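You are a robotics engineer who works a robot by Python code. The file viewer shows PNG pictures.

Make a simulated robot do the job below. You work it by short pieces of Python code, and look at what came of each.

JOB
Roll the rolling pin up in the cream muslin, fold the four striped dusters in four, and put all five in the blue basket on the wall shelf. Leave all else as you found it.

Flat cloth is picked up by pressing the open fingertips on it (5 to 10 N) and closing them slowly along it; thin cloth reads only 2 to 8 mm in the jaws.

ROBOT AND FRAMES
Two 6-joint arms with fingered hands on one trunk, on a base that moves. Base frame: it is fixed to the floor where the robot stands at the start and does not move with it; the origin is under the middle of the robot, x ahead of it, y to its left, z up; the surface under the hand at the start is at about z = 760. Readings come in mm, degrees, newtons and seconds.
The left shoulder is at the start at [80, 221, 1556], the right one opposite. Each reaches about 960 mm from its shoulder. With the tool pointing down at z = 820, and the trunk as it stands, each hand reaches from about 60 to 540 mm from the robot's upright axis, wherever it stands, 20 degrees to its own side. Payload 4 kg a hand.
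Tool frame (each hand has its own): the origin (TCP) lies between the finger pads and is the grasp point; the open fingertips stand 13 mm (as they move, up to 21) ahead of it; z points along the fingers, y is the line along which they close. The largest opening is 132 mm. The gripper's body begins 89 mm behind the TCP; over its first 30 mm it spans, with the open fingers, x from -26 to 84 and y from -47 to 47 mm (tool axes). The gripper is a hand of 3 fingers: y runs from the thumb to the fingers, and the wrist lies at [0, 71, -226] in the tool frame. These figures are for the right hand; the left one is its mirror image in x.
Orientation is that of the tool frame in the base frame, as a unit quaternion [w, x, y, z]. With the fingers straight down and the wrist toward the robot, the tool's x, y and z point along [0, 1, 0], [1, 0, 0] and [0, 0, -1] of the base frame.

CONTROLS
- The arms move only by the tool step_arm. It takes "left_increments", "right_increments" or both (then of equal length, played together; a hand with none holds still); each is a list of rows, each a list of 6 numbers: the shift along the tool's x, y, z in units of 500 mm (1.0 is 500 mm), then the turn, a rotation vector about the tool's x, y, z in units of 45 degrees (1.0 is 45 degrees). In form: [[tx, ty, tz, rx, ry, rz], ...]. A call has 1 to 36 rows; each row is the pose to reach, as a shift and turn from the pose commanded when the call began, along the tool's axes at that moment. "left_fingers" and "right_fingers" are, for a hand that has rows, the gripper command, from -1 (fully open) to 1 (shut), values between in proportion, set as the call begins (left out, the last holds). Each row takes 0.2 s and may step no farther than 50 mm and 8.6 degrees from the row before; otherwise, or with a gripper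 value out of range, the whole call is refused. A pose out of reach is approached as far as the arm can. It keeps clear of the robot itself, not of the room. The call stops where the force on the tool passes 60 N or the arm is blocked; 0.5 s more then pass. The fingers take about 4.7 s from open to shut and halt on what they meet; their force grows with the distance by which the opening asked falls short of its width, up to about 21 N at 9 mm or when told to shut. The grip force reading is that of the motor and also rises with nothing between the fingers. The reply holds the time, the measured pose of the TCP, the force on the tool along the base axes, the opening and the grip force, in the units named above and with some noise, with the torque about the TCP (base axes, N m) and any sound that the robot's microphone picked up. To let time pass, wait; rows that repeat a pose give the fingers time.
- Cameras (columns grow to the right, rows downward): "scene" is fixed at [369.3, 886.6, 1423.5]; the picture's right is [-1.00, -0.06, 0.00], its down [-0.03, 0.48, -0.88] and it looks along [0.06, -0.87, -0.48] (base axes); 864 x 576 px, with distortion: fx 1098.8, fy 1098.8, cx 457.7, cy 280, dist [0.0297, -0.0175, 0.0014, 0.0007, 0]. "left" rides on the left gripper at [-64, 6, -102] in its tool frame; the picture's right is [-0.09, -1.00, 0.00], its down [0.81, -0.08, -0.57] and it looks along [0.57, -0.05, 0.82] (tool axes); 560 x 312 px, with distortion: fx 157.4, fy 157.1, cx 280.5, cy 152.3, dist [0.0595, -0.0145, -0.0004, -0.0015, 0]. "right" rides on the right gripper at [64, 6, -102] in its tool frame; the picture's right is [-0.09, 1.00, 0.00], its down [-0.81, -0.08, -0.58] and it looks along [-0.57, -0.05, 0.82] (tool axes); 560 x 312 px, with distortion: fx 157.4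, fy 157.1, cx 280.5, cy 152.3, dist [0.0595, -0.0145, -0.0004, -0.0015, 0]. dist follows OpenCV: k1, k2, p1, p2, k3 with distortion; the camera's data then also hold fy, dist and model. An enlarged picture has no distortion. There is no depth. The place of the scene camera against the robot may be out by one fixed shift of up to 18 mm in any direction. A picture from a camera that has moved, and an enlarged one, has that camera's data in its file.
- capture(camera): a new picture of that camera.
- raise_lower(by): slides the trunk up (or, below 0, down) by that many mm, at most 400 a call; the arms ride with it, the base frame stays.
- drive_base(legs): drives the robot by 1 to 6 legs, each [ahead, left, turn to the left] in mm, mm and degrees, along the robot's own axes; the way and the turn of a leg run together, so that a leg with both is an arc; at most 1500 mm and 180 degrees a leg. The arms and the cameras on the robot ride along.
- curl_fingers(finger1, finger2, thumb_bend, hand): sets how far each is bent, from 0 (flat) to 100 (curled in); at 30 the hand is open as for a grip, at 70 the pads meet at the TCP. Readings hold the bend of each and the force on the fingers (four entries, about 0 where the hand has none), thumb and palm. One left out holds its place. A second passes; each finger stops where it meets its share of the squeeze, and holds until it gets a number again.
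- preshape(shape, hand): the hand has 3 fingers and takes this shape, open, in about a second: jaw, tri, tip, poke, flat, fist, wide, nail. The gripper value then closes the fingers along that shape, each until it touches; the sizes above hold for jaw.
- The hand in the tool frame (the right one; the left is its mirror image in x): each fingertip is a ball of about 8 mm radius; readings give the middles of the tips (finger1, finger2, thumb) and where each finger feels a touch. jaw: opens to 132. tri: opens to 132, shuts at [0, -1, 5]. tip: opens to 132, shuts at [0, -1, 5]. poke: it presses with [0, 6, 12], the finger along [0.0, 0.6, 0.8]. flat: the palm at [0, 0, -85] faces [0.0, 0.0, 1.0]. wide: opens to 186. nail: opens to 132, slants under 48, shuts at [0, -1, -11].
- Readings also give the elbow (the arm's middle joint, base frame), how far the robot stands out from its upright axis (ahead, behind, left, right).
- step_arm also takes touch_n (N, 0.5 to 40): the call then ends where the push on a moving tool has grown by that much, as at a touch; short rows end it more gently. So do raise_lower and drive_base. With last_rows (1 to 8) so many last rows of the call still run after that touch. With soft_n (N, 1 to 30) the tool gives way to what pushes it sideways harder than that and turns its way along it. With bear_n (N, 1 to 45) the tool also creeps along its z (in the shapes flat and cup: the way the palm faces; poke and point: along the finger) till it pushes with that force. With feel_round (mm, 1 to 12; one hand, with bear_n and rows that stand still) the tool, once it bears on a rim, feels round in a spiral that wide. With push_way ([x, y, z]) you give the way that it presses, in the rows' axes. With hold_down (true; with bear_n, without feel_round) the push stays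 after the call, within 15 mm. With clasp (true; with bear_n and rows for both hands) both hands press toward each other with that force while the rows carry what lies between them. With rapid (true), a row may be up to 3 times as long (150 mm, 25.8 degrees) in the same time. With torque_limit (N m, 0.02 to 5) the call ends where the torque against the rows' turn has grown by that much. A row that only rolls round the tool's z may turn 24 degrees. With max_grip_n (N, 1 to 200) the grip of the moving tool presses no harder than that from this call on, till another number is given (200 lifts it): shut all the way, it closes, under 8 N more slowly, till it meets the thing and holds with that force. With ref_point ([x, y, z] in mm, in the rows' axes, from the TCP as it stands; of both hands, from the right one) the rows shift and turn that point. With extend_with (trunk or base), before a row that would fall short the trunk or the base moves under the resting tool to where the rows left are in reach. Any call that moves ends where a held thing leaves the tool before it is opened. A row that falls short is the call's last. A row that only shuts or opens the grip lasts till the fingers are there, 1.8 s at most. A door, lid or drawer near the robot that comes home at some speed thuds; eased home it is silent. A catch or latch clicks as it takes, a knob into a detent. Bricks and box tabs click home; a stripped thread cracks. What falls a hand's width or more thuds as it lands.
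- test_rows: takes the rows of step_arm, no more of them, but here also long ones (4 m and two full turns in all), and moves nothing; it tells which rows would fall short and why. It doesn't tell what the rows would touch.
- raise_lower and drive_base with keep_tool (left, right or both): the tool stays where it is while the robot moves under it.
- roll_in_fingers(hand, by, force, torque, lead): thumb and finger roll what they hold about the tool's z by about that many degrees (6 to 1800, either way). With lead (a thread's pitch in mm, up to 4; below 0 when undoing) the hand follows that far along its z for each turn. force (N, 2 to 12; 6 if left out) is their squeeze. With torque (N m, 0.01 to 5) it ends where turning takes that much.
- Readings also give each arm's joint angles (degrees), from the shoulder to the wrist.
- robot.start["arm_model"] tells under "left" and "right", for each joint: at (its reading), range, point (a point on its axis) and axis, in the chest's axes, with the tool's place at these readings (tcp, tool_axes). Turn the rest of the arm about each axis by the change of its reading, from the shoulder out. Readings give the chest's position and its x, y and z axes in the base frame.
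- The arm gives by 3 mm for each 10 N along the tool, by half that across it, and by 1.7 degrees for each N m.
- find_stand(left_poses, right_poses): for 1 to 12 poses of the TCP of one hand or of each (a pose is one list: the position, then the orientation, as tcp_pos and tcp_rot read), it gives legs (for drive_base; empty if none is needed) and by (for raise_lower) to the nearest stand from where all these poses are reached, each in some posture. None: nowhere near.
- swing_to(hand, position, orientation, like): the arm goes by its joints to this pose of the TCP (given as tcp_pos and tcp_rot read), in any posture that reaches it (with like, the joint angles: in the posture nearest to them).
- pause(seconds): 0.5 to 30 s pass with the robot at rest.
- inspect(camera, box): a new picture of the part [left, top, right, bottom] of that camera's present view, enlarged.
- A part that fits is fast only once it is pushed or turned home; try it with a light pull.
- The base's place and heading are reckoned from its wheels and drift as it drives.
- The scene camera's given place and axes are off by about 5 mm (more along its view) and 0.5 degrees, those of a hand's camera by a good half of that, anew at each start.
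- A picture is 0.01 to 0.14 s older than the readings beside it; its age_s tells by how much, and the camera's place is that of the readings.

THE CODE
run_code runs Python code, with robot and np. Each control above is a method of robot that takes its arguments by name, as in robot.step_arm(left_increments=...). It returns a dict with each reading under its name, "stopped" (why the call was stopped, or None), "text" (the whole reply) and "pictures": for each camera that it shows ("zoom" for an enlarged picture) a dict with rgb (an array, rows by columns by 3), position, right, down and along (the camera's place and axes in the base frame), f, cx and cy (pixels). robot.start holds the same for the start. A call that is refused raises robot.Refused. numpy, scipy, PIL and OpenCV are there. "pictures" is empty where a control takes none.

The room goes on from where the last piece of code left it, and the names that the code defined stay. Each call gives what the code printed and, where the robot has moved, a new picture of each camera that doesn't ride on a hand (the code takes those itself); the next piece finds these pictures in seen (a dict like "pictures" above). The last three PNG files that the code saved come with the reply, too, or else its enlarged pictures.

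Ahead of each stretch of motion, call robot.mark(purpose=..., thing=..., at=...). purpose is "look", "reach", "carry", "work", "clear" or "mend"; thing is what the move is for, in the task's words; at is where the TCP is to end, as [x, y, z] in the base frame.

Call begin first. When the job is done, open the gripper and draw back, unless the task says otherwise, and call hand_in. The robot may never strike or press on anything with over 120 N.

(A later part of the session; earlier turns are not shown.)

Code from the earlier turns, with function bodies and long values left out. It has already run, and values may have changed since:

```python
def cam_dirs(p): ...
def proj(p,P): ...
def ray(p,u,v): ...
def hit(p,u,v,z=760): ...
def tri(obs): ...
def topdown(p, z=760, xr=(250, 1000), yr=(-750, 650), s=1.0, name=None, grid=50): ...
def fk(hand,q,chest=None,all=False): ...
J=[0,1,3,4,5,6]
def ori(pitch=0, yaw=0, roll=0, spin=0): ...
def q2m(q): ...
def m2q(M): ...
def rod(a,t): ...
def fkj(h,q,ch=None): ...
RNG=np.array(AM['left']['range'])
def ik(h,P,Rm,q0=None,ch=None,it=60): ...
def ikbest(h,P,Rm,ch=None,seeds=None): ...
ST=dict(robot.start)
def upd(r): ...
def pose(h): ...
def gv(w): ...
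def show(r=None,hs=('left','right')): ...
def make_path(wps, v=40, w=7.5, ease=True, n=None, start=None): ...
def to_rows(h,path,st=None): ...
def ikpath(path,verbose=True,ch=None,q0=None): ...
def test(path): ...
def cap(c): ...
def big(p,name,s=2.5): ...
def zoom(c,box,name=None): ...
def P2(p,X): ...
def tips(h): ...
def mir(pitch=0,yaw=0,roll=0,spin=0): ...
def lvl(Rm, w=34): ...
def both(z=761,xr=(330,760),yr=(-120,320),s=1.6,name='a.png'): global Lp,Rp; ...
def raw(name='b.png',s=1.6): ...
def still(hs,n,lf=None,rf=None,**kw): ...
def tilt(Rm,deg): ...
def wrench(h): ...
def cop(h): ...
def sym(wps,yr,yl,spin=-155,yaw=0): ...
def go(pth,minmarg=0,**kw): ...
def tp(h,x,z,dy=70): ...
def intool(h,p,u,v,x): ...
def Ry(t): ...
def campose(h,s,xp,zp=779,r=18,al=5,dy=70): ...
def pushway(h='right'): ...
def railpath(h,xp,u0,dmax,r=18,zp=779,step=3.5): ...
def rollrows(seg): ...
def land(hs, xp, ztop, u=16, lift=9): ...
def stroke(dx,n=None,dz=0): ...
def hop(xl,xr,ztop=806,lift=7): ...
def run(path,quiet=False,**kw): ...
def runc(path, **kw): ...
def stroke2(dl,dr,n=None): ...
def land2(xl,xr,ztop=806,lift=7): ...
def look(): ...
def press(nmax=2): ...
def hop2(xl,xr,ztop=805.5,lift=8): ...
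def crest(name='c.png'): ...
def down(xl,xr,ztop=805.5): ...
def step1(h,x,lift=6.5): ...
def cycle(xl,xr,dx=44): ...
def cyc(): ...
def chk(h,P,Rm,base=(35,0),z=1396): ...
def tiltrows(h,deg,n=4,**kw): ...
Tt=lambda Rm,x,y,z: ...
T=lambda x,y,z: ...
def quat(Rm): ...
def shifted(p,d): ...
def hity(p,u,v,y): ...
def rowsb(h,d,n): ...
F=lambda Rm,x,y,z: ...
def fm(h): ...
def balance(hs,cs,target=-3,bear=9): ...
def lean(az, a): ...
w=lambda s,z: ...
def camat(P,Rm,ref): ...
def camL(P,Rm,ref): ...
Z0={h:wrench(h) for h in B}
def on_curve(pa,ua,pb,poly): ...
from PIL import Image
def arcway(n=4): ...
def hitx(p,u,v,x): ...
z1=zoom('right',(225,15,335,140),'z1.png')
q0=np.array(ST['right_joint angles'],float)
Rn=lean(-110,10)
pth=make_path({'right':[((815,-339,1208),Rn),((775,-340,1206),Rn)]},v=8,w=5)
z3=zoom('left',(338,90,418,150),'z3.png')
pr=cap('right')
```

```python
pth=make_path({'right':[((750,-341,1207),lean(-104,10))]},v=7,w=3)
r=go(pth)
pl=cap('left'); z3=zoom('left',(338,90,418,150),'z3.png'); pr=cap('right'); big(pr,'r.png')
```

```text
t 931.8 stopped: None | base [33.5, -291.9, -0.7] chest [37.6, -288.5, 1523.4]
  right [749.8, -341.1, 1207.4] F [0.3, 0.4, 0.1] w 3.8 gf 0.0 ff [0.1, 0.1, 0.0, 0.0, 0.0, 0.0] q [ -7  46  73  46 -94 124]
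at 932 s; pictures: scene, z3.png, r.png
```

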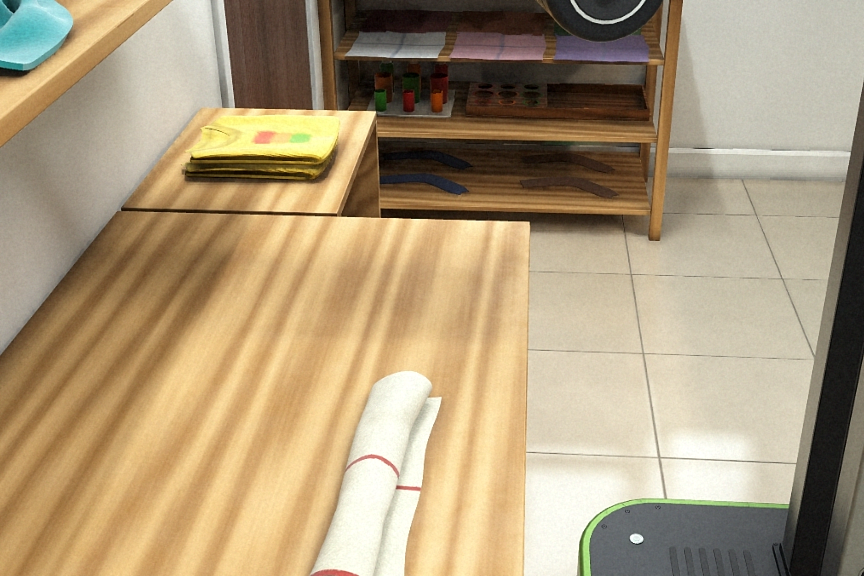

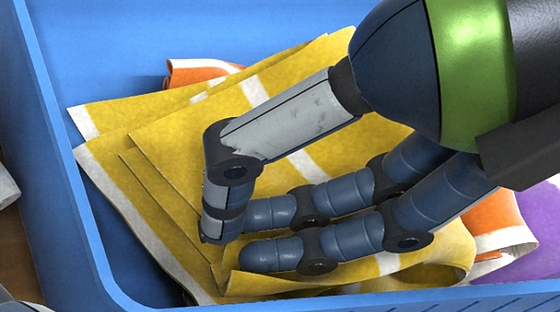

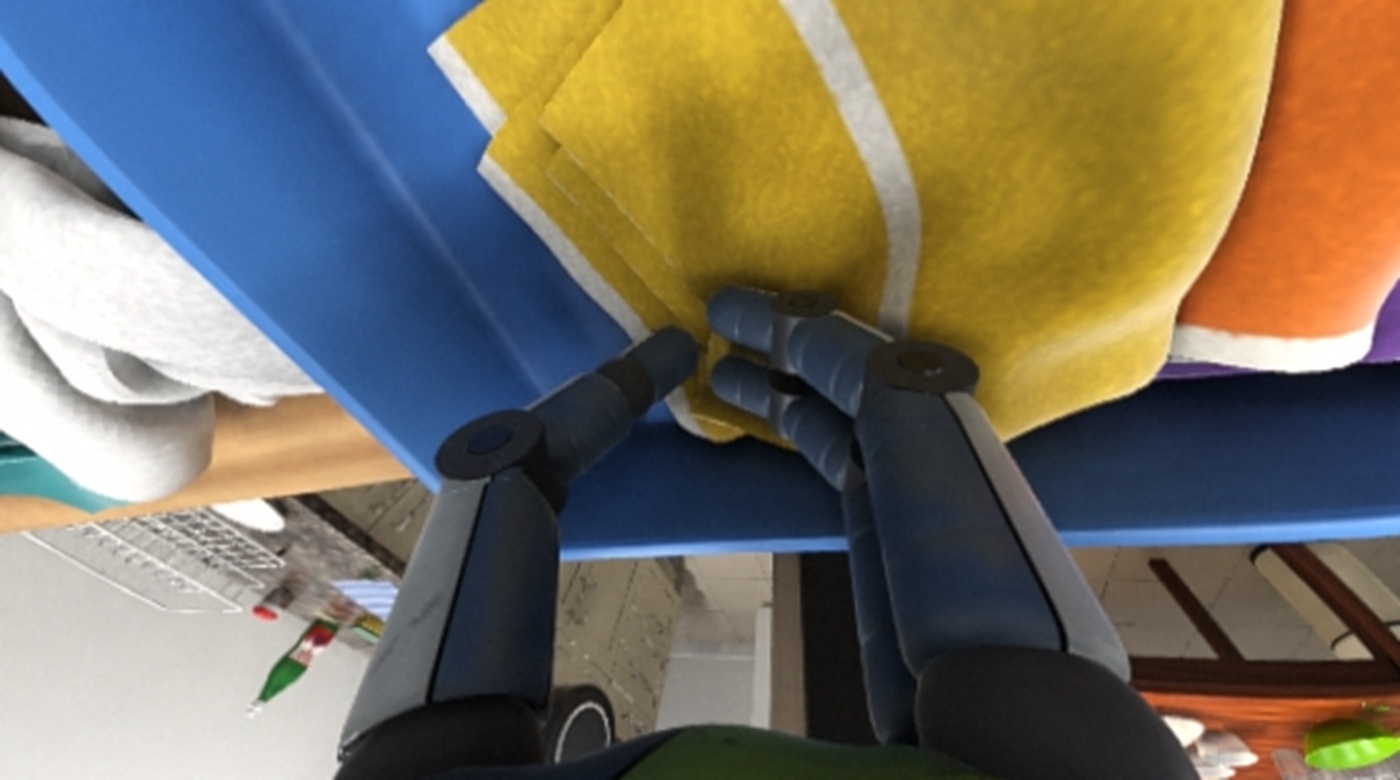

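```python
robot.mark(purpose='clear',thing='yellow striped duster',at=[745,-440,1320])
pth=make_path({'right':[((749,-341,1240),lean(-104,10)),((750,-375,1295),lean(-102,20)),((748,-440,1322),lean(-102,32))]},v=[12,24,28],w=5)
ikpath(pth); r=go(pth)
pl=cap('left'); z3=zoom('left',(338,90,418,150),'z3.png'); pr=cap('right'); big(pr,'r.png')
a=topdown(z3,1195,(690,900),(-470,-250),2.5); b=topdown(pr,1195,(690,900),(-470,-250),2.5)
Image.fromarray(np.hstack([a,b])).save('td.png')
```

```text
right rows 10 min margin 16 at 6 max err 0.0 max dq 6 q_end [  9  49  76  74 -99 125] wrist end [ 711. -616. 1476.] wrist xmax [ 723. -446. 1420.]
t 934.7 stopped: None | base [33.5, -291.9, -0.7] chest [37.5, -289.3, 1523.4]
  right [748.2, -440.9, 1321.1] F [0.0, 0.8, 1.3] w 3.8 gf 0.1 ff [0.0, 0.0, 0.0, 0.0, 0.0, 0.1] q [  9  49  77  74 -99 125]
at 935 s; pictures: scene, z3.png, r.png, td.png
```

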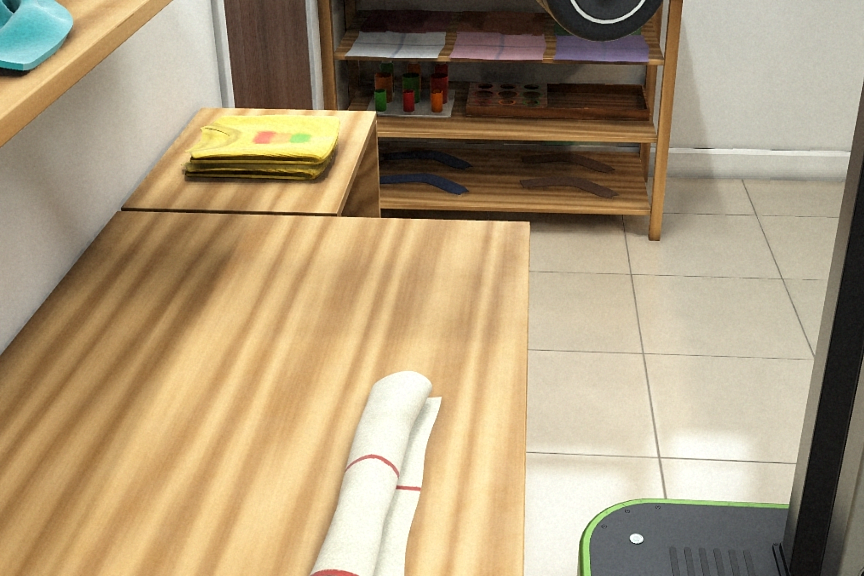

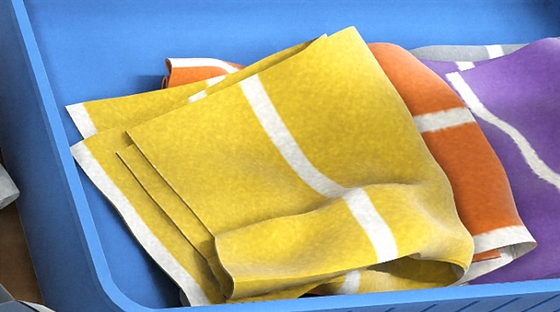

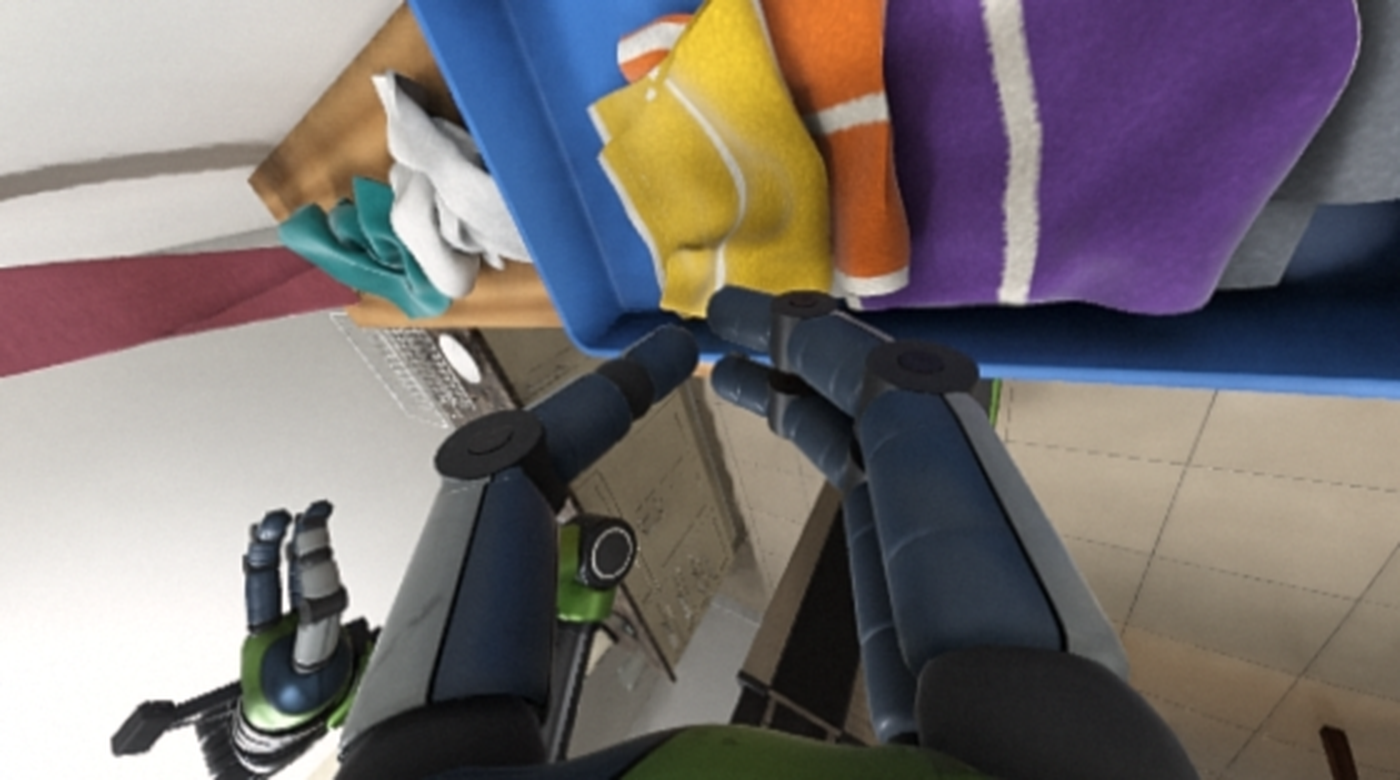

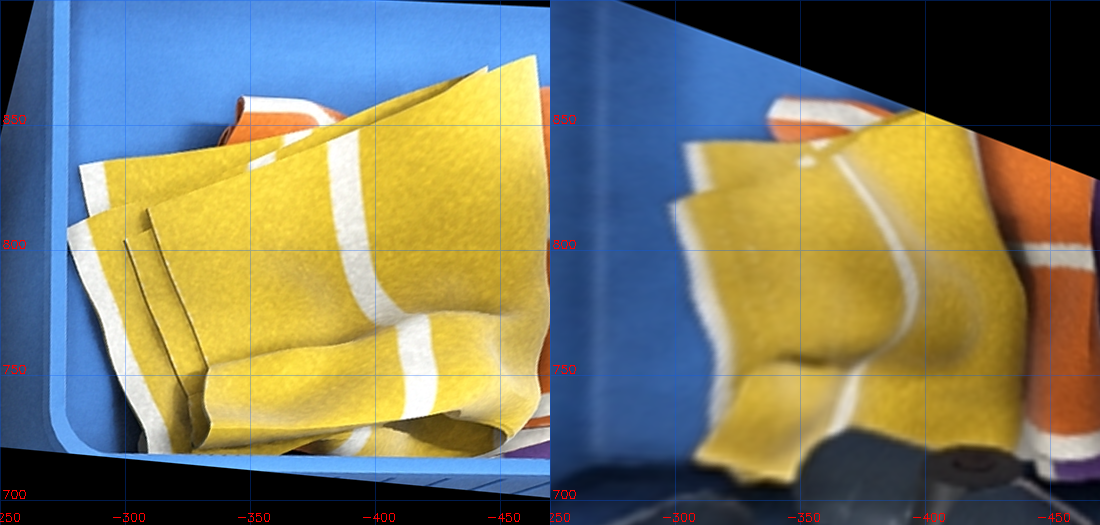

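```python
print({k:v for k,v in ST.items() if not k.startswith(('left_','right_')) and k not in ('pictures','text')})
def best(h,P,Rm,base,z,seeds):
    ch={'p':np.array([base[0]+4,base[1],z],float),'R':np.eye(3)}; out=None
    for s in seeds:
        q,e,m=ik(h,np.array(P,float),Rm,np.array([0,35,0,60,s[0],s[1],s[2]],float),ch)
        q=(q+180)%360-180; m=min(min(q[i]-RNG[i,0],RNG[i,1]-q[i]) for i in J)
        if e<1 and (out is None or m>out[0]): out=(int(m),np.round(q[J]).astype(int).tolist())
    return out
SD=[(0,-80,0),(0,-70,160),(0,-70,-160)]
for h,bys in (('right',(-100,-214,-300,-400)),('left',(-450,))):
  for by in bys:
    for z in (1400,1500):
      print(h,by,z)
      for sp in (0,180):
        print('   spin',sp,[(p,best(h,(880,-430,1210),ori(p,0,0,sp),(35,by),z,SD)) for p in (15,25,35)])
```

```text
{'stopped': None, 'time_s': 934.7, 'trunk travel left (down, up)': [-776.0, 64.0], 'robot x, y, heading': [33.5, -291.9, -0.7], 'stands out': [790.0, 290.0, 360.0, 370.0], 'chest position': [37.5, -289.3, 1523.4], 'chest axes': [[0.9999, -0.0115, -0.0033], [0.0115, 0.9999, 0.0001], [0.0033, -0.0001, 1.0]], 'arm_model': {'left': {'at': [-5.2, 29.88, 0.0, 40.59, 3.53, -110.21, 5.26], 'range': [[-107.0, 107.0], [-66.0, 124.0], [0.0, 0.0], [2.0, 147.0], [-164.0, 164.0], [-115.0, 115.0], [-172.0, 172.0]], 'point': [[74.7, 221.2, 103.9], [75.0, 221.2, 0.3], [131.2, 216.1, -97.0], [294.8, 201.2, -305.2], [385.2, 193.0, -377.2], [603.7, 173.1, -454.3], [559.0, 173.1, -508.1]], 'axis': [[-0.0032, 0.0002, 1.0], [-0.0907, -0.9959, 0.0], [0.0, 0.0, 0.0], [-0.0907, -0.9959, 0.0], [-0.9397, 0.0855, 0.3312], [-0.0702, -0.9958, 0.058], [0.6388, -0.0002, 0.7694]], 'slides': [False, False, False, False, False, False, False], 'tcp': [534.2, 173.2, -680.2], 'tool_axes': [[-0.0003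, 1.0, 0.0005], [1.0, 0.0003, 0.0052], [0.0052, 0.0005, -1.0]]}, 'right': {'at': [4.36, 31.18, 0.0, 44.09, -3.11, -115.0, -4.67], 'range': [[-107.0, 107.0], [-66.0, 124.0], [0.0, 0.0], [2.0, 147.0], [-164.0, 164.0], [-115.0, 115.0], [-172.0, 172.0]], 'point': [[74.7, -220.4, 104.0], [75.0, -220.5, 0.4], [133.4, -224.9, -95.6], [301.9, -237.7, -300.0], [398.0, -245.1, -364.3], [622.5, -262.2, -422.7], [577.8, -262.2, -476.6]], 'axis': [[0.0032, -0.0002, -1.0], [-0.076, -0.9971, 0.0], [0.0, 0.0, 0.0], [-0.076, -0.9971, 0.0], [0.9651, -0.0735, -0.2513], [-0.0623, -0.9967, 0.0524], [-0.6384, -0.0006, -0.7697]], 'slides': [False, False, False, False, False, False, False], 'tcp': [553.1, -262.3, -648.7], 'tool_axes': [[-0.0004, 1.0, -0.0005], [1.0, 0.0004, 0.0057], [0.0057, -0.0005, -1.0]]}}, "left joints allow a turn about the tool's z of": [10.0, -80.0], "right joints allow a turn about the tool's z of": [50.0, -30.0], 'stopped in row 8 (right hand)': "the force on the tool changed by as much as was asked; the commanded pose now lies on the row's line, as far along as the tool got", 'left hand out of reach, approached as far as the arm can': 'row 1', 'stopped in row 4 (left hand)': "the force on the tool changed by as much as was asked; the commanded pose now lies on the row's line, as far along as the tool got", 'stopped in row 3 (right hand)': 'the held thing left the tool; the commanded pose is now the measured one', 'stopped in row 8 (left hand)': 'the held thing left the tool; the commanded pose is now the measured one', 'stopped in row 3 (left hand)': 'the held thing left the tool; the commanded pose is now the measured one', 'stopped in row 7 (right hand)': 'the held thing left the tool; the commanded pose is now the measured one', 'stopped in row 7 (left hand)': 'the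 held thing left the tool; the commanded pose is now the measured one', 'stopped in row 6 (left hand)': "the force on the tool changed by as much as was asked; the commanded pose now lies on the row's line, as far along as the tool got", 'stopped in row 5 (right hand)': 'the held thing left the tool; the commanded pose is now the measured one', 'stopped in row 4 (right hand)': 'the held thing left the tool; the commanded pose is now the measured one', 'stopped in row 1 (left hand)': 'the held thing left the tool; the commanded pose is now the measured one', 'stopped in row 5 (left hand)': 'the held thing left the tool; the commanded pose is now the measured one', 'right hand out of reach, approached as far as the arm can': "row 11 (row 11: the arm would meet the robot's body; short by 12.0 mm and 5.0 degrees)", 'stopped in row 6 (right hand)': "the force on the tool changed by as much as was asked; the commanded pose now lies on the row's line, as far along as the tool got"}
right -100 1400
   spin 0 [(15, None), (25, None), (35, (-2, [9, 75, 37, -1, -117, -9]))]
   spin 180 [(15, (0, [10, 60, 64, 8, -70, 171])), (25, (1, [10, 53, 75, 10, -63, 171])), (35, (2, [11, 46, 82, 13, -55, 170]))]
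right -100 1500
   spin 0 [(15, None), (25, None), (35, (6, [9, 68, 35, -1, -108, -9]))]
   spin 180 [(15, (2, [10, 53, 62, 9, -60, 170])), (25, (3, [10, 45, 71, 12, -53, 168])), (35, (6, [11, 39, 78, 15, -43, 166]))]
right -214 1400
   spin 0 [(15, None), (25, None), (35, (-5, [0, 72, 43, 0, -120, 0]))]
   spin 180 [(15, (-7, [0, 59, 67, 0, -71, -180])), (25, (-7, [0, 51, 78, 0, -64, -180])), (35, (-7, [0, 45, 85, -1, -55, -180]))]
right -214 1500
   spin 0 [(15, None), (25, None), (35, (3, [0, 65, 41, 0, -111, 0]))]
   spin 180 [(15, (-7, [0, 51, 65, 0, -61, -180])), (25, (-7, [0, 44, 74, 0, -53, -180])), (35, (-7, [0, 37, 80, -1, -43, -179]))]
right -300 1400
   spin 0 [(15, None), (25, None), (35, (-3, [-7, 74, 39, 1, -118, 8]))]
   spin 180 [(15, (0, [-8, 60, 65, -7, -70, -173])), (25, (0, [-8, 52, 76, -9, -64, -173])), (35, (0, [-9, 46, 83, -11, -55, -172]))]
right -300 1500
   spin 0 [(15, None), (25, None), (35, (5, [-7, 67, 38, 1, -109, 8]))]
   spin 180 [(15, (0, [-8, 52, 63, -8, -60, -172])), (25, (1, [-8, 45, 72, -10, -53, -171])), (35, (3, [-9, 39, 79, -13, -43, -168]))]
right -400 1400
   spin 0 [(15, None), (25, None), (35, (9, [-15, 86, 14, 1, -105, 16]))]
   spin 180 [(15, (7, [-17, 64, 57, -15, -67, -165])), (25, (8, [-17, 56, 68, -18, -62, -164])), (35, (10, [-18, 49, 76, -22, -54, -162]))]
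right -400 1500
   spin 0 [(15, None), (25, None), (35, None)]
   spin 180 [(15, (10, [-17, 56, 54, -16, -58, -162])), (25, (12, [-17, 49, 65, -20, -52, -159])), (35, (16, [-18, 42, 72, -26, -43, -155]))]
left -450 1400
   spin 0 [(15, None), (25, None), (35, None)]
   spin 180 [(15, (8, [-17, 64, 55, -15, -67, -164])), (25, (9, [-18, 56, 67, -19, -61, -163])), (35, (11, [-19, 50, 75, -23, -53, -160]))]
left -450 1500
   spin 0 [(15, None), (25, None), (35, None)]
   spin 180 [(15, (11, [-17, 57, 53, -17, -57, -160])), (25, (13, [-18, 49, 64, -21, -51, -158])), (35, (18, [-19, 43, 70, -28, -43, -154]))]
at 935 s; pictures: none, as the robot has not moved
```

```python
for z in (1480,1520,1560,1585):
    print(z,[(by,p,best('right',(888,-425,1222),ori(p,0,0,0),(35,by),z,SD[:1])) for by in (-205,) for p in (30,35,40)])
    print('    over',[(P,p,best('right',P,ori(p,0,0,0),(35,-205),z,SD[:1])) for P,p in [((600,-425,1300),75),((750,-425,1310),60),((860,-425,1275),45)]])
    print('    pick',[(by,p,best('right',(505,90,783),ori(p,0,0,0),(35,by),z,SD[:1])) for by in (-50,50,140) for p in (10,)])
for by in (-100,-30,40,110):
    dy=by-ST['robot x, y, heading'][1]
    pth=make_path({'right':[((620,-430,1300),ori(65,0,0,-40)),((560,-400,1150),ori(55,0,0,-10)),((520,90-dy,900),ori(22,0,0,0)),((505,90-dy,783),ori(10,0,0,0))]},v=49,w=8.3,ease=False)
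    t=robot.test_rows(right_increments=to_rows('right',pth['right'][:36]))['text']; print(by,len(pth['right']),t[:300].split('\n')[0])
```

```text
1480 [(-205, 30, None), (-205, 35, (3, [0, 69, 38, 0, -112, 0])), (-205, 40, (2, [0, 63, 49, 0, -112, 0]))]
    over [((600, -425, 1300), 75, (-7, [0, 13, 145, 0, -123, 0])), ((750, -425, 1310), 60, (-13, [0, 39, 110, 0, -128, 0])), ((860, -425, 1275), 45, (-6, [0, 58, 68, 0, -121, 0]))]
    pick [(-50, 10, None), (50, 10, (15, [-32, 22, 52, 16, -100, 31])), (140, 10, (9, [-22, 14, 64, 11, -106, 22]))]
1520 [(-205, 30, None), (-205, 35, (7, [0, 67, 35, 0, -108, 0])), (-205, 40, (7, [0, 61, 47, 0, -108, 0]))]
    over [((600, -425, 1300), 75, (0, [0, 6, 143, 0, -114, 0])), ((750, -425, 1310), 60, (-8, [0, 34, 109, 0, -124, 0])), ((860, -425, 1275), 45, (-2, [0, 54, 68, 0, -117, 0]))]
    pick [(-50, 10, None), (50, 10, (25, [-32, 27, 36, 15, -89, 28])), (140, 10, (17, [-22, 17, 52, 11, -97, 21]))]
1560 [(-205, 30, None), (-205, 35, (13, [0, 66, 31, 0, -102, 0])), (-205, 40, (12, [0, 59, 44, 0, -103, 0]))]
    over [((600, -425, 1300), 75, (6, [0, 0, 140, 0, -106, 0])), ((750, -425, 1310), 60, (-3, [0, 30, 108, 0, -118, 0])), ((860, -425, 1275), 45, (1, [0, 51, 67, 0, -113, 0]))]
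    pick [(-50, 10, None), (50, 10, None), (140, 10, (29, [-22, 24, 34, 11, -86, 19]))]
1585 [(-205, 30, None), (-205, 35, (17, [0, 66, 26, 0, -97, 0])), (-205, 40, (15, [0, 58, 41, 0, -99, 0]))]
    over [((600, -425, 1300), 75, (8, [0, -3, 138, 0, -101, 0])), ((750, -425, 1310), 60, (0, [0, 27, 107, 0, -115, 0])), ((860, -425, 1275), 45, (4, [0, 50, 65, 0, -110, 0]))]
    pick [(-50, 10, None), (50, 10, None), (140, 10, None)]
-100 33 right hand would fall short: row 8, 9, 10, 11, 12, 13, 14, 15, 16, 17, 18, 19, 20, 32, 33 (row 8: joint 5 at its end (1 is at the shoulder); short by 5.0 mm and 3.0 degrees; the last pose is in reach with the trunk moved by -200.0 mm; with extend_with the robot looks for a place from which the rows 
-30 30 right hand would fall short: row 8, 9, 10, 11, 12, 13, 14, 15, 16, 17, 18, 19, 20, 21, 30 (row 8: joint 5 at its end (1 is at the shoulder); short by 10.0 mm and 7.0 degrees; the last pose is in reach with the trunk moved by -150.0 mm; with extend_with the robot looks for a place from which the rows
40 27 right hand would fall short: row 7, 8, 9, 10, 11, 12, 13, 14, 15, 16, 17, 18, 19 (row 7: joint 5 at its end (1 is at the shoulder); short by 5.0 mm and 3.0 degrees; another posture of the arm reaches the last pose; with extend_with the robot looks for a place from which the rows are in reach)
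110 26 right hand would fall short: row 7, 8, 9, 10, 11, 12, 13, 14, 15, 16, 17, 18, 19, 20, 21 (row 7: joint 5 at its end (1 is at the shoulder); short by 6.0 mm and 4.0 degrees; another posture of the arm reaches the last pose; with extend_with the robot looks for a place from which the rows are in reach
at 935 s; pictures: scene
```

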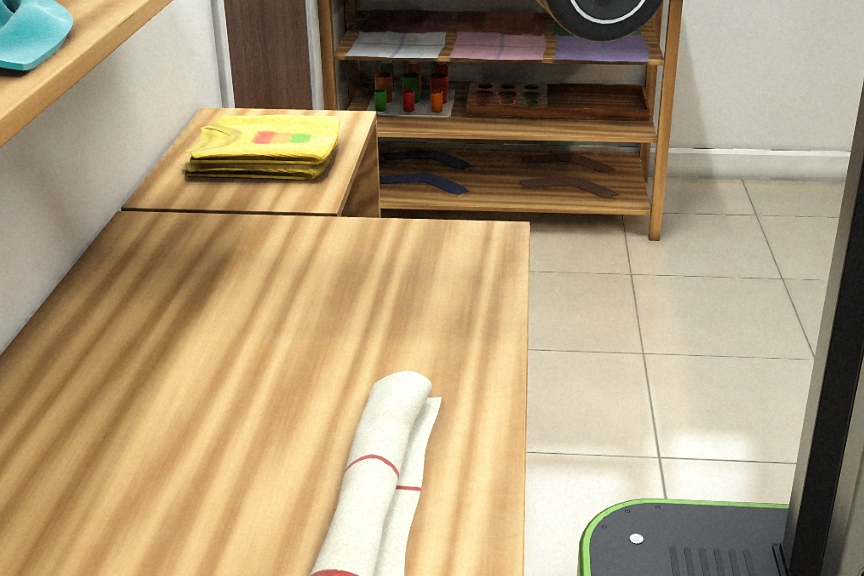

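```python
print([(p,best('right',(505,90,783),ori(p,0,0,0),(35,110),1523,SD[:1])) for p in (3,6,10)])
robot.mark(purpose='reach',thing='rolling pin in the cream muslin',at=[503,90,880])
pth=make_path({'right':[((630,-425,1315),lean(-112,42)),((562,-385,1170),lean(-108,38)),((525,-340,980),ori(28,0,0,-55)),((500,-314,875),ori(22,0,0,0))]},v=42,w=7.5)
ikpath(pth); r=go(pth,rf=76)
r=upd(robot.drive_base(legs=[[-4,402,0]])); show(r)
pr=cap('right'); big(pr,'r.png'); ps=cap('scene')
```

```text
[(3, (19, [-24, 28, 32, 14, -95, 21])), (6, (19, [-25, 24, 40, 14, -96, 22])), (10, (20, [-26, 20, 47, 13, -95, 23]))]
right rows 27 min margin 10 at 26 max err 0.0 max dq 12 q_end [ -29    6   83    9 -105   29] wrist end [ 481. -314. 1111.] wrist xmax [ 690. -618. 1471.]
t 941.3 stopped: None | base [33.5, -291.9, -0.7] chest [36.0, -288.2, 1523.4]
  right [500.6, -312.3, 875.2] F [0.8, -0.2, 0.9] w 75.6 gf 0.0 ff [0.0, 0.0, 0.0, 0.0, 0.0, 0.1] q [ -29    6   83    8 -105   29]
t 944.5 stopped: None | base [34.7, 107.5, -0.7] chest [37.8, 110.0, 1523.4]
  left [639.9, 306.2, 1410.2] F [-0.6, -1.1, 2.4] w 6.1 gf 0.1 ff [0.0, 0.0, 0.1, 0.0, 0.1, 0.0] q [  14   28  134   62 -105   94]
  right [502.7, 83.8, 874.9] F [0.9, 0.2, 0.4] w 75.6 gf 0.0 ff [0.0, 0.0, 0.0, 0.1, 0.0, 0.0] q [ -29    6   83    9 -105   29]
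at 944 s; pictures: scene, r.png
```

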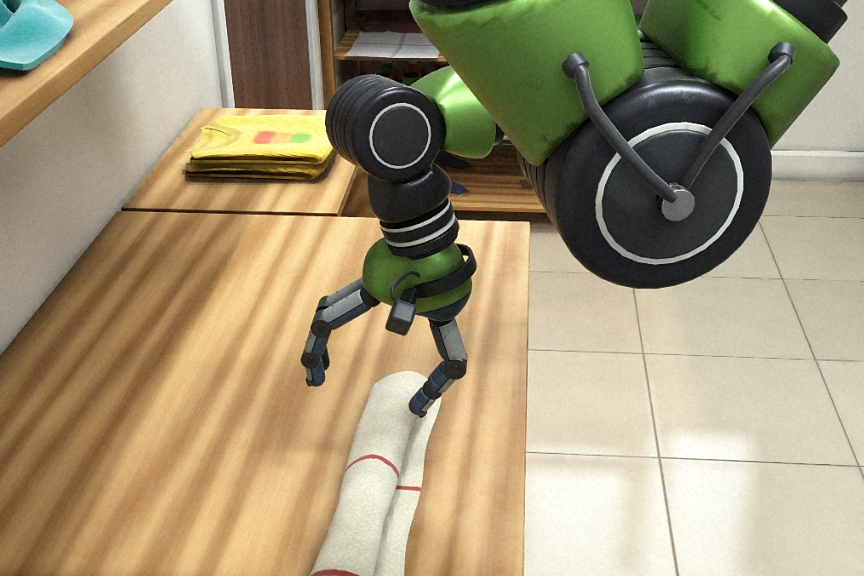

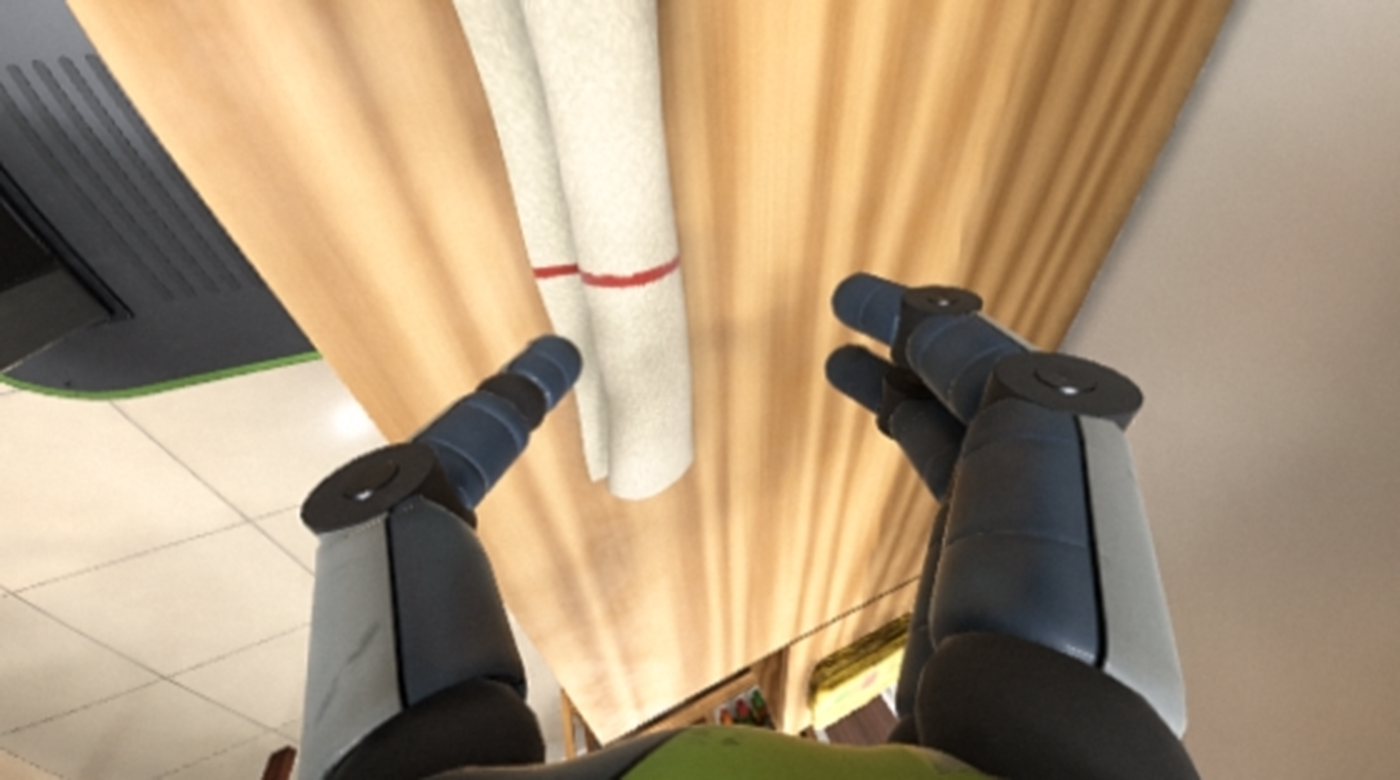

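```python
a=topdown(pr,780,(430,580),(-90,260),3.0)
Image.fromarray(a).save('td.png')
for l,r_ in [((580,268),(679,262)),((524,2),(659,2)),((606,478),(692,460))]:
    print(np.round(hit(pr,l[0]/2.5,l[1]/2.5,780)),np.round(hit(pr,r_[0]/2.5,r_[1]/2.5,780)))
print('red top',np.round(hit(pr,622/2.5,282/2.5,799)),'tail',np.round(hit(pr,533/2.5,273/2.5,764)),np.round(hit(pr,591/2.5,481/2.5,764)))
pl=cap('left'); big(pl,'l.png')
z2=zoom('scene',(290,350,490,576),'z2.png')
```

```text
[480.  90. 780.] [528.  83. 780.]
[487. 178. 780.] [534. 177. 780.]
[460. -46. 780.] [519. -58. 780.]
red top [495.  86. 799.] tail [459.  87. 764.] [449. -60. 764.]
at 944 s; pictures: td.png, l.png, z2.png
```

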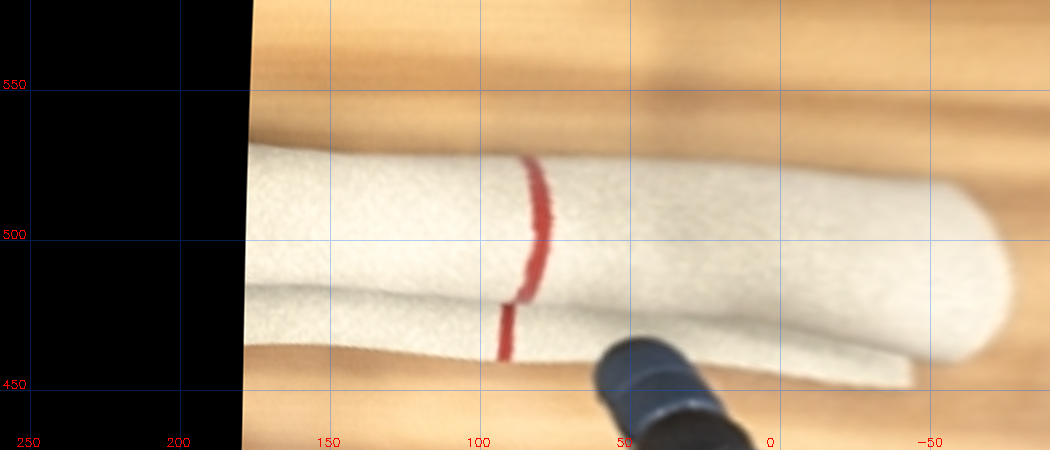

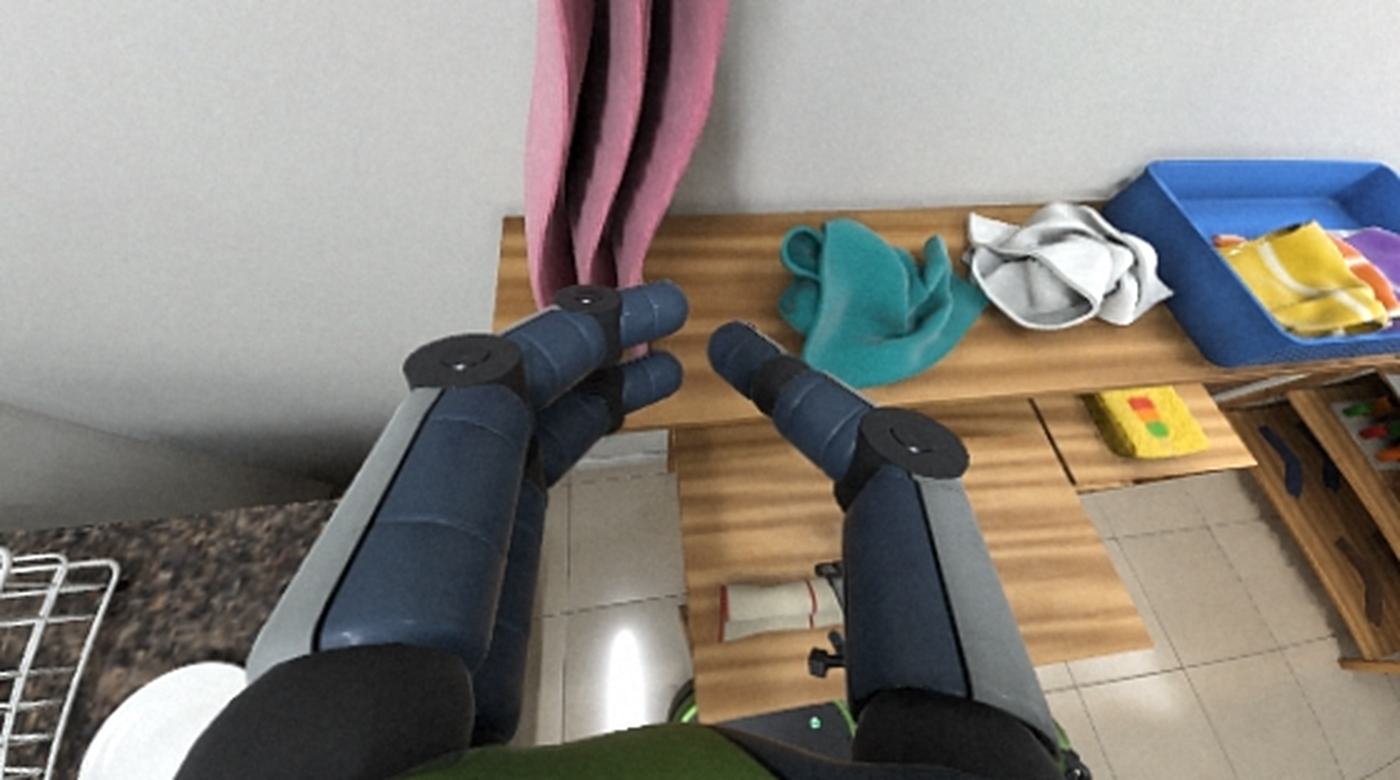

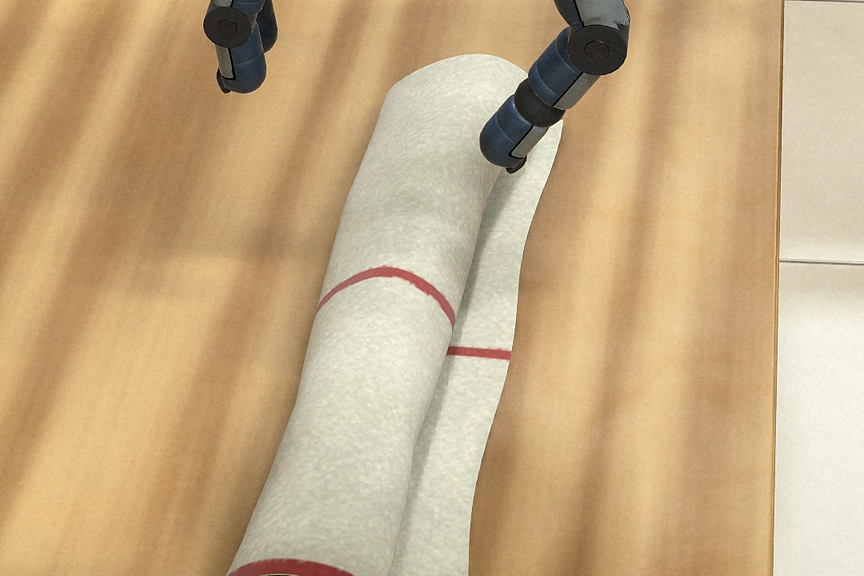

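```python
robot.mark(purpose='reach',thing='rolling pin in the cream muslin',at=[503,88,782])
Rg=ori(4,-4,0,0)
pth=make_path({'right':[((503,88,825),ori(8,-4,0,0)),((503,88,782.5),Rg)]},v=[20,13],w=5)
ikpath(pth); r=go(pth,rf=68)
r=still(['right'],2); Z0['right']=wrench('right')
r=still(['right'],10,right_fingers=1,max_grip_n=7)
print(ST['right_fingertips'],ST['right_touch'])
pr=cap('right'); big(pr,'r.png'); z2=zoom('scene',(290,350,490,576),'z2.png')
```

```text
right rows 9 min margin 10 at 1 max err 0.0 max dq 8 q_end [-24  27  34  16 -94  24] wrist end [ 558.   84. 1012.] wrist xmax [ 558.   84. 1012.]
t 946.7 stopped: None | base [34.7, 107.5, -0.7] chest [38.5, 108.9, 1523.4]
  right [503.4, 87.6, 782.8] F [0.1, 0.4, 0.6] w 68.4 gf 0.1 ff [0.0, 0.0, 0.0, 0.0, 0.1, 0.0] q [-25  26  38  16 -96  25]
t 947.2 stopped: None | base [34.6, 107.5, -0.7] chest [38.4, 108.9, 1523.4]
  right [503.6, 87.4, 781.8] F [0.0, 0.2, 0.4] w 68.4 gf 0.1 ff [0.1, 0.0, 0.0, 0.0, 0.0, 0.0] q [-25  26  37  16 -95  25]
t 951.5 stopped: None | base [34.7, 107.5, -0.7] chest [38.0, 108.9, 1523.4]
  right [503.6, 87.4, 782.5] F [1.0, 0.6, 1.9] w 28.5 gf 7.3 ff [0.0, 0.2, 0.1, 0.0, 0.1, 0.1] q [-25  26  37  16 -95  25]
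[[11.4, 23.3, 6.3], [-12.1, 23.2, 5.7], [0.3, -25.1, 4.3]] [[11.3, 31.4, 13.9], [-12.2, 30.1, 15.3], None]
at 952 s; pictures: scene, r.png, z2.png
```

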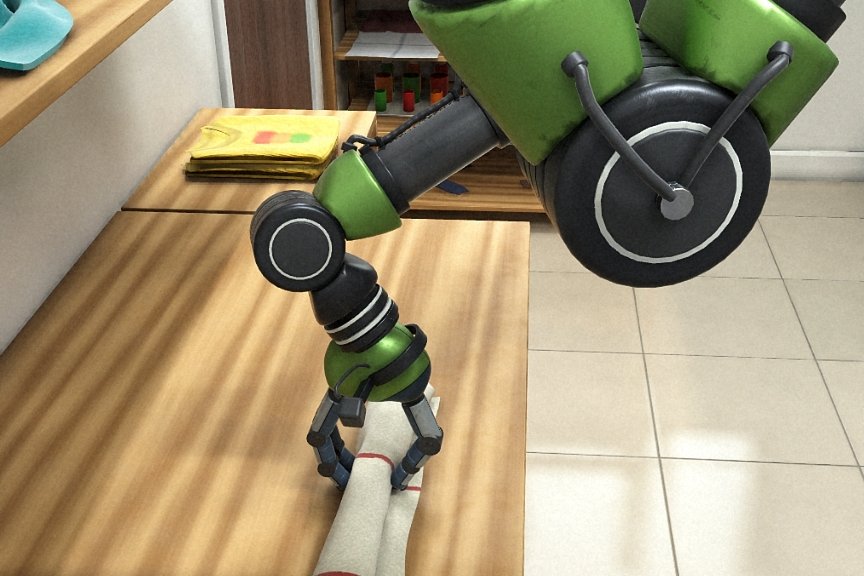

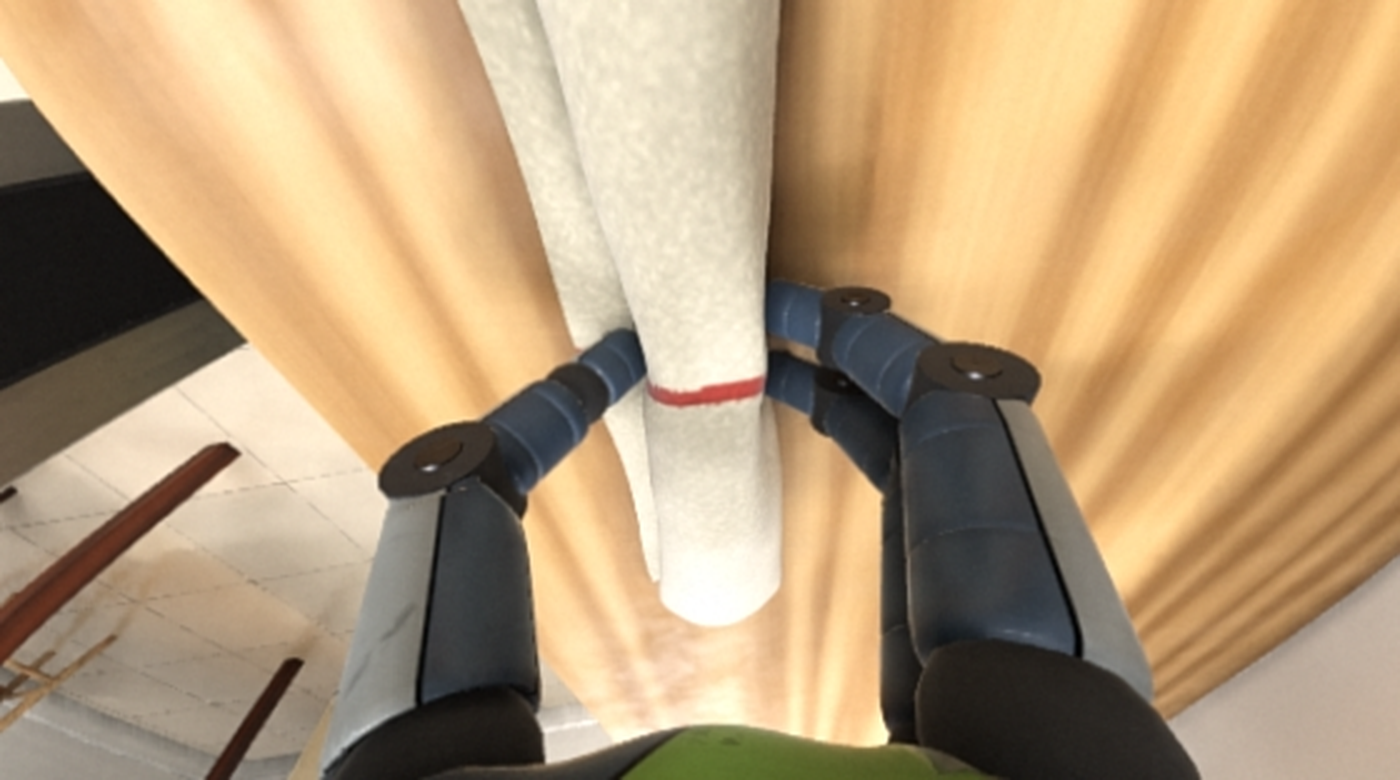

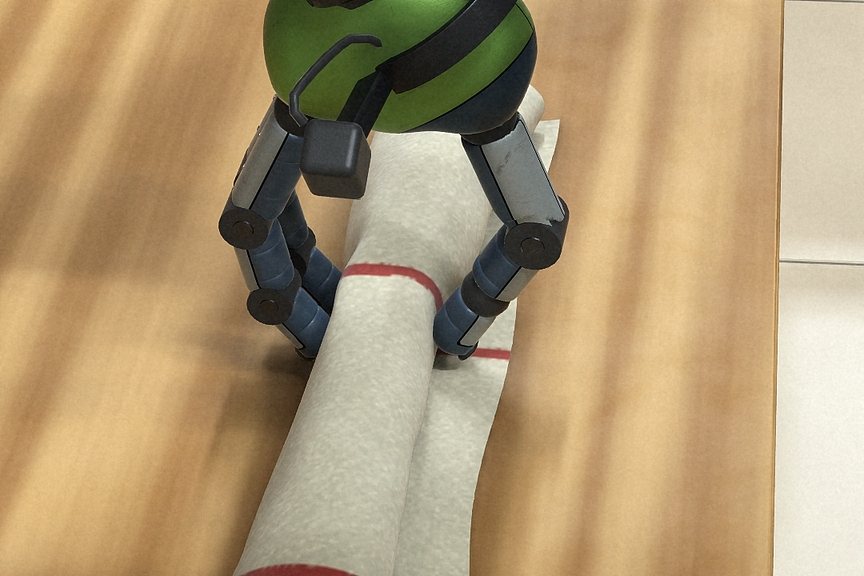

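```python
robot.mark(purpose='carry',thing='rolling pin in the cream muslin',at=[503,88,860])
pth=make_path({'right':[((503,88,825),ori(6,-4,0,0))]},v=8,w=5)
r=go(pth)
r=still(['right'],3)
F,M=wrench('right'); print(F-Z0['right'][0],M-Z0['right'][1],ST['right_fingertips'])
pr=cap('right'); big(pr,'r.png'); z2=zoom('scene',(270,300,490,576),'z2.png')
```

```text
t 954.1 stopped: None | base [34.6, 107.5, -0.7] chest [38.2, 108.8, 1523.4]
  right [502.7, 87.4, 824.1] F [-0.5, 0.2, -0.9] w 28.2 gf 6.5 ff [0.6, 0.2, 0.0, 0.0, 0.0, 0.1] q [ -25   19   56   16 -105   28]
t 954.8 stopped: None | base [34.6, 107.5, -0.7] chest [38.2, 108.8, 1523.4]
  right [502.8, 87.4, 824.3] F [4.2, 0.3, -1.2] w 28.2 gf 6.9 ff [0.2, 0.0, 0.1, 0.0, 0.3, 0.1] q [ -25   19   56   16 -106   28]
[ 4.2  0.1 -1.6] [-0.05  0.1   0.01] [[11.4, 23.3, 6.3], [-11.7, 22.5, 5.0], [0.3, -25.1, 4.3]]
at 955 s; pictures: scene, r.png, z2.png
```

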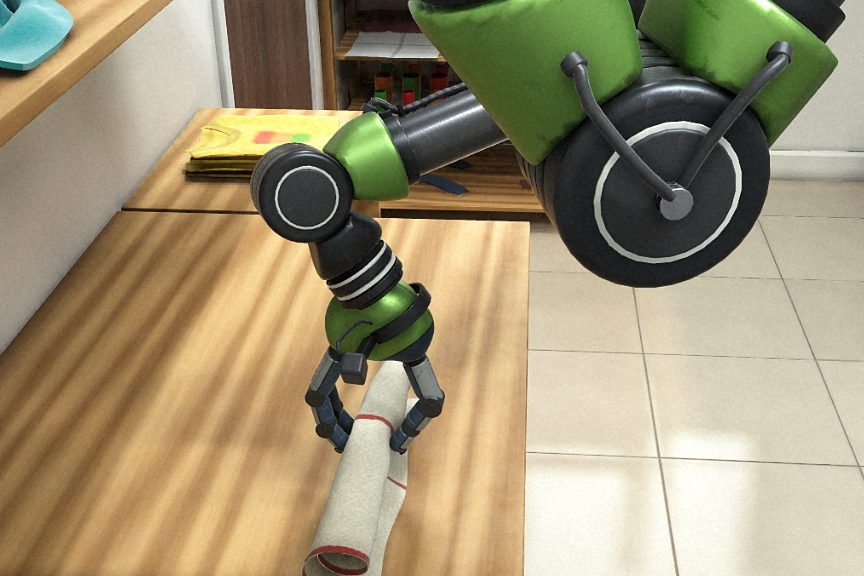

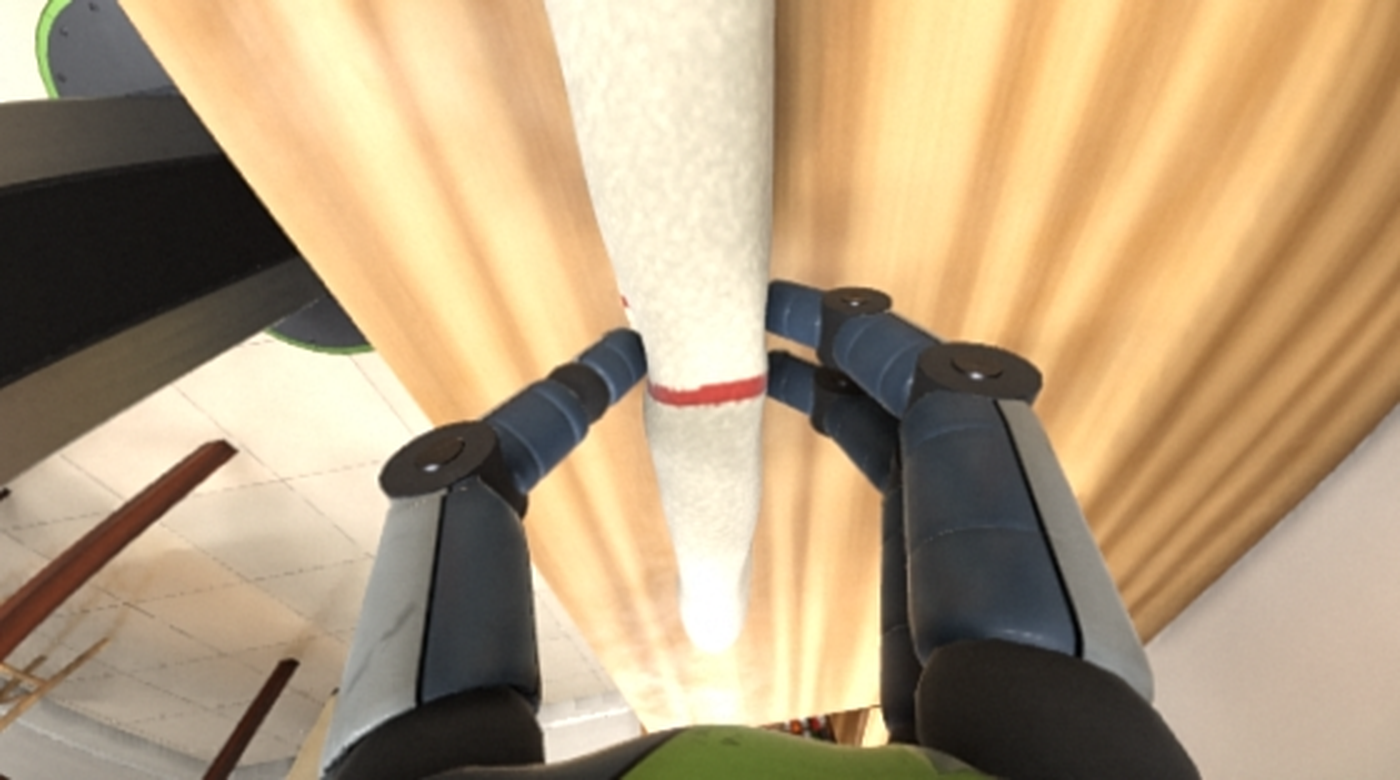

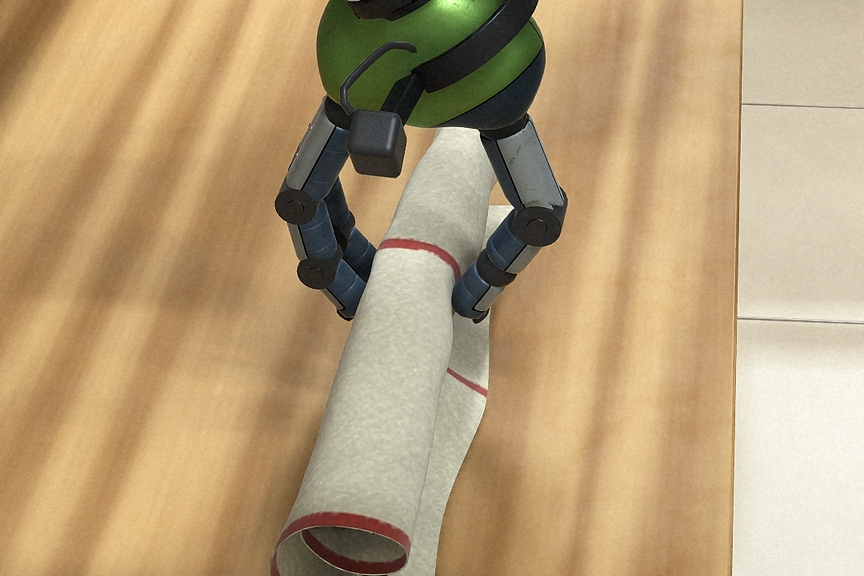

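```python
print(ST.get('right_mean force'))
robot.mark(purpose='carry',thing='rolling pin in the cream muslin',at=[860,-425,1285])
pth=make_path({'right':[((505,80,870),ori(18,-3,0,0)),((520,30,930),ori(32,0,0,0))]},v=[14,18],w=4)
ikpath(pth); r=go(pth)
pr=cap('right'); big(pr,'r.png'); z2=zoom('scene',(230,170,490,450),'z2.png')
```

```text
[-0.12, 0.68, -1.11]
right rows 10 min margin 8 at 5 max err 0.1 max dq 7 q_end [ -23   -1   99    3 -105   23] wrist end [ 460.   30. 1159.] wrist xmax [ 546.   85. 1061.]
t 958.0 stopped: None | base [34.7, 107.5, -0.7] chest [37.6, 108.4, 1523.4]
  right [518.9, 29.8, 930.6] F [-0.4, 0.4, -0.9] w 28.3 gf 6.9 ff [0.1, 0.1, 0.0, 0.0, 0.3, 0.1] q [ -23   -1  100    3 -105   24]
at 959 s; pictures: scene, r.png, z2.png
```

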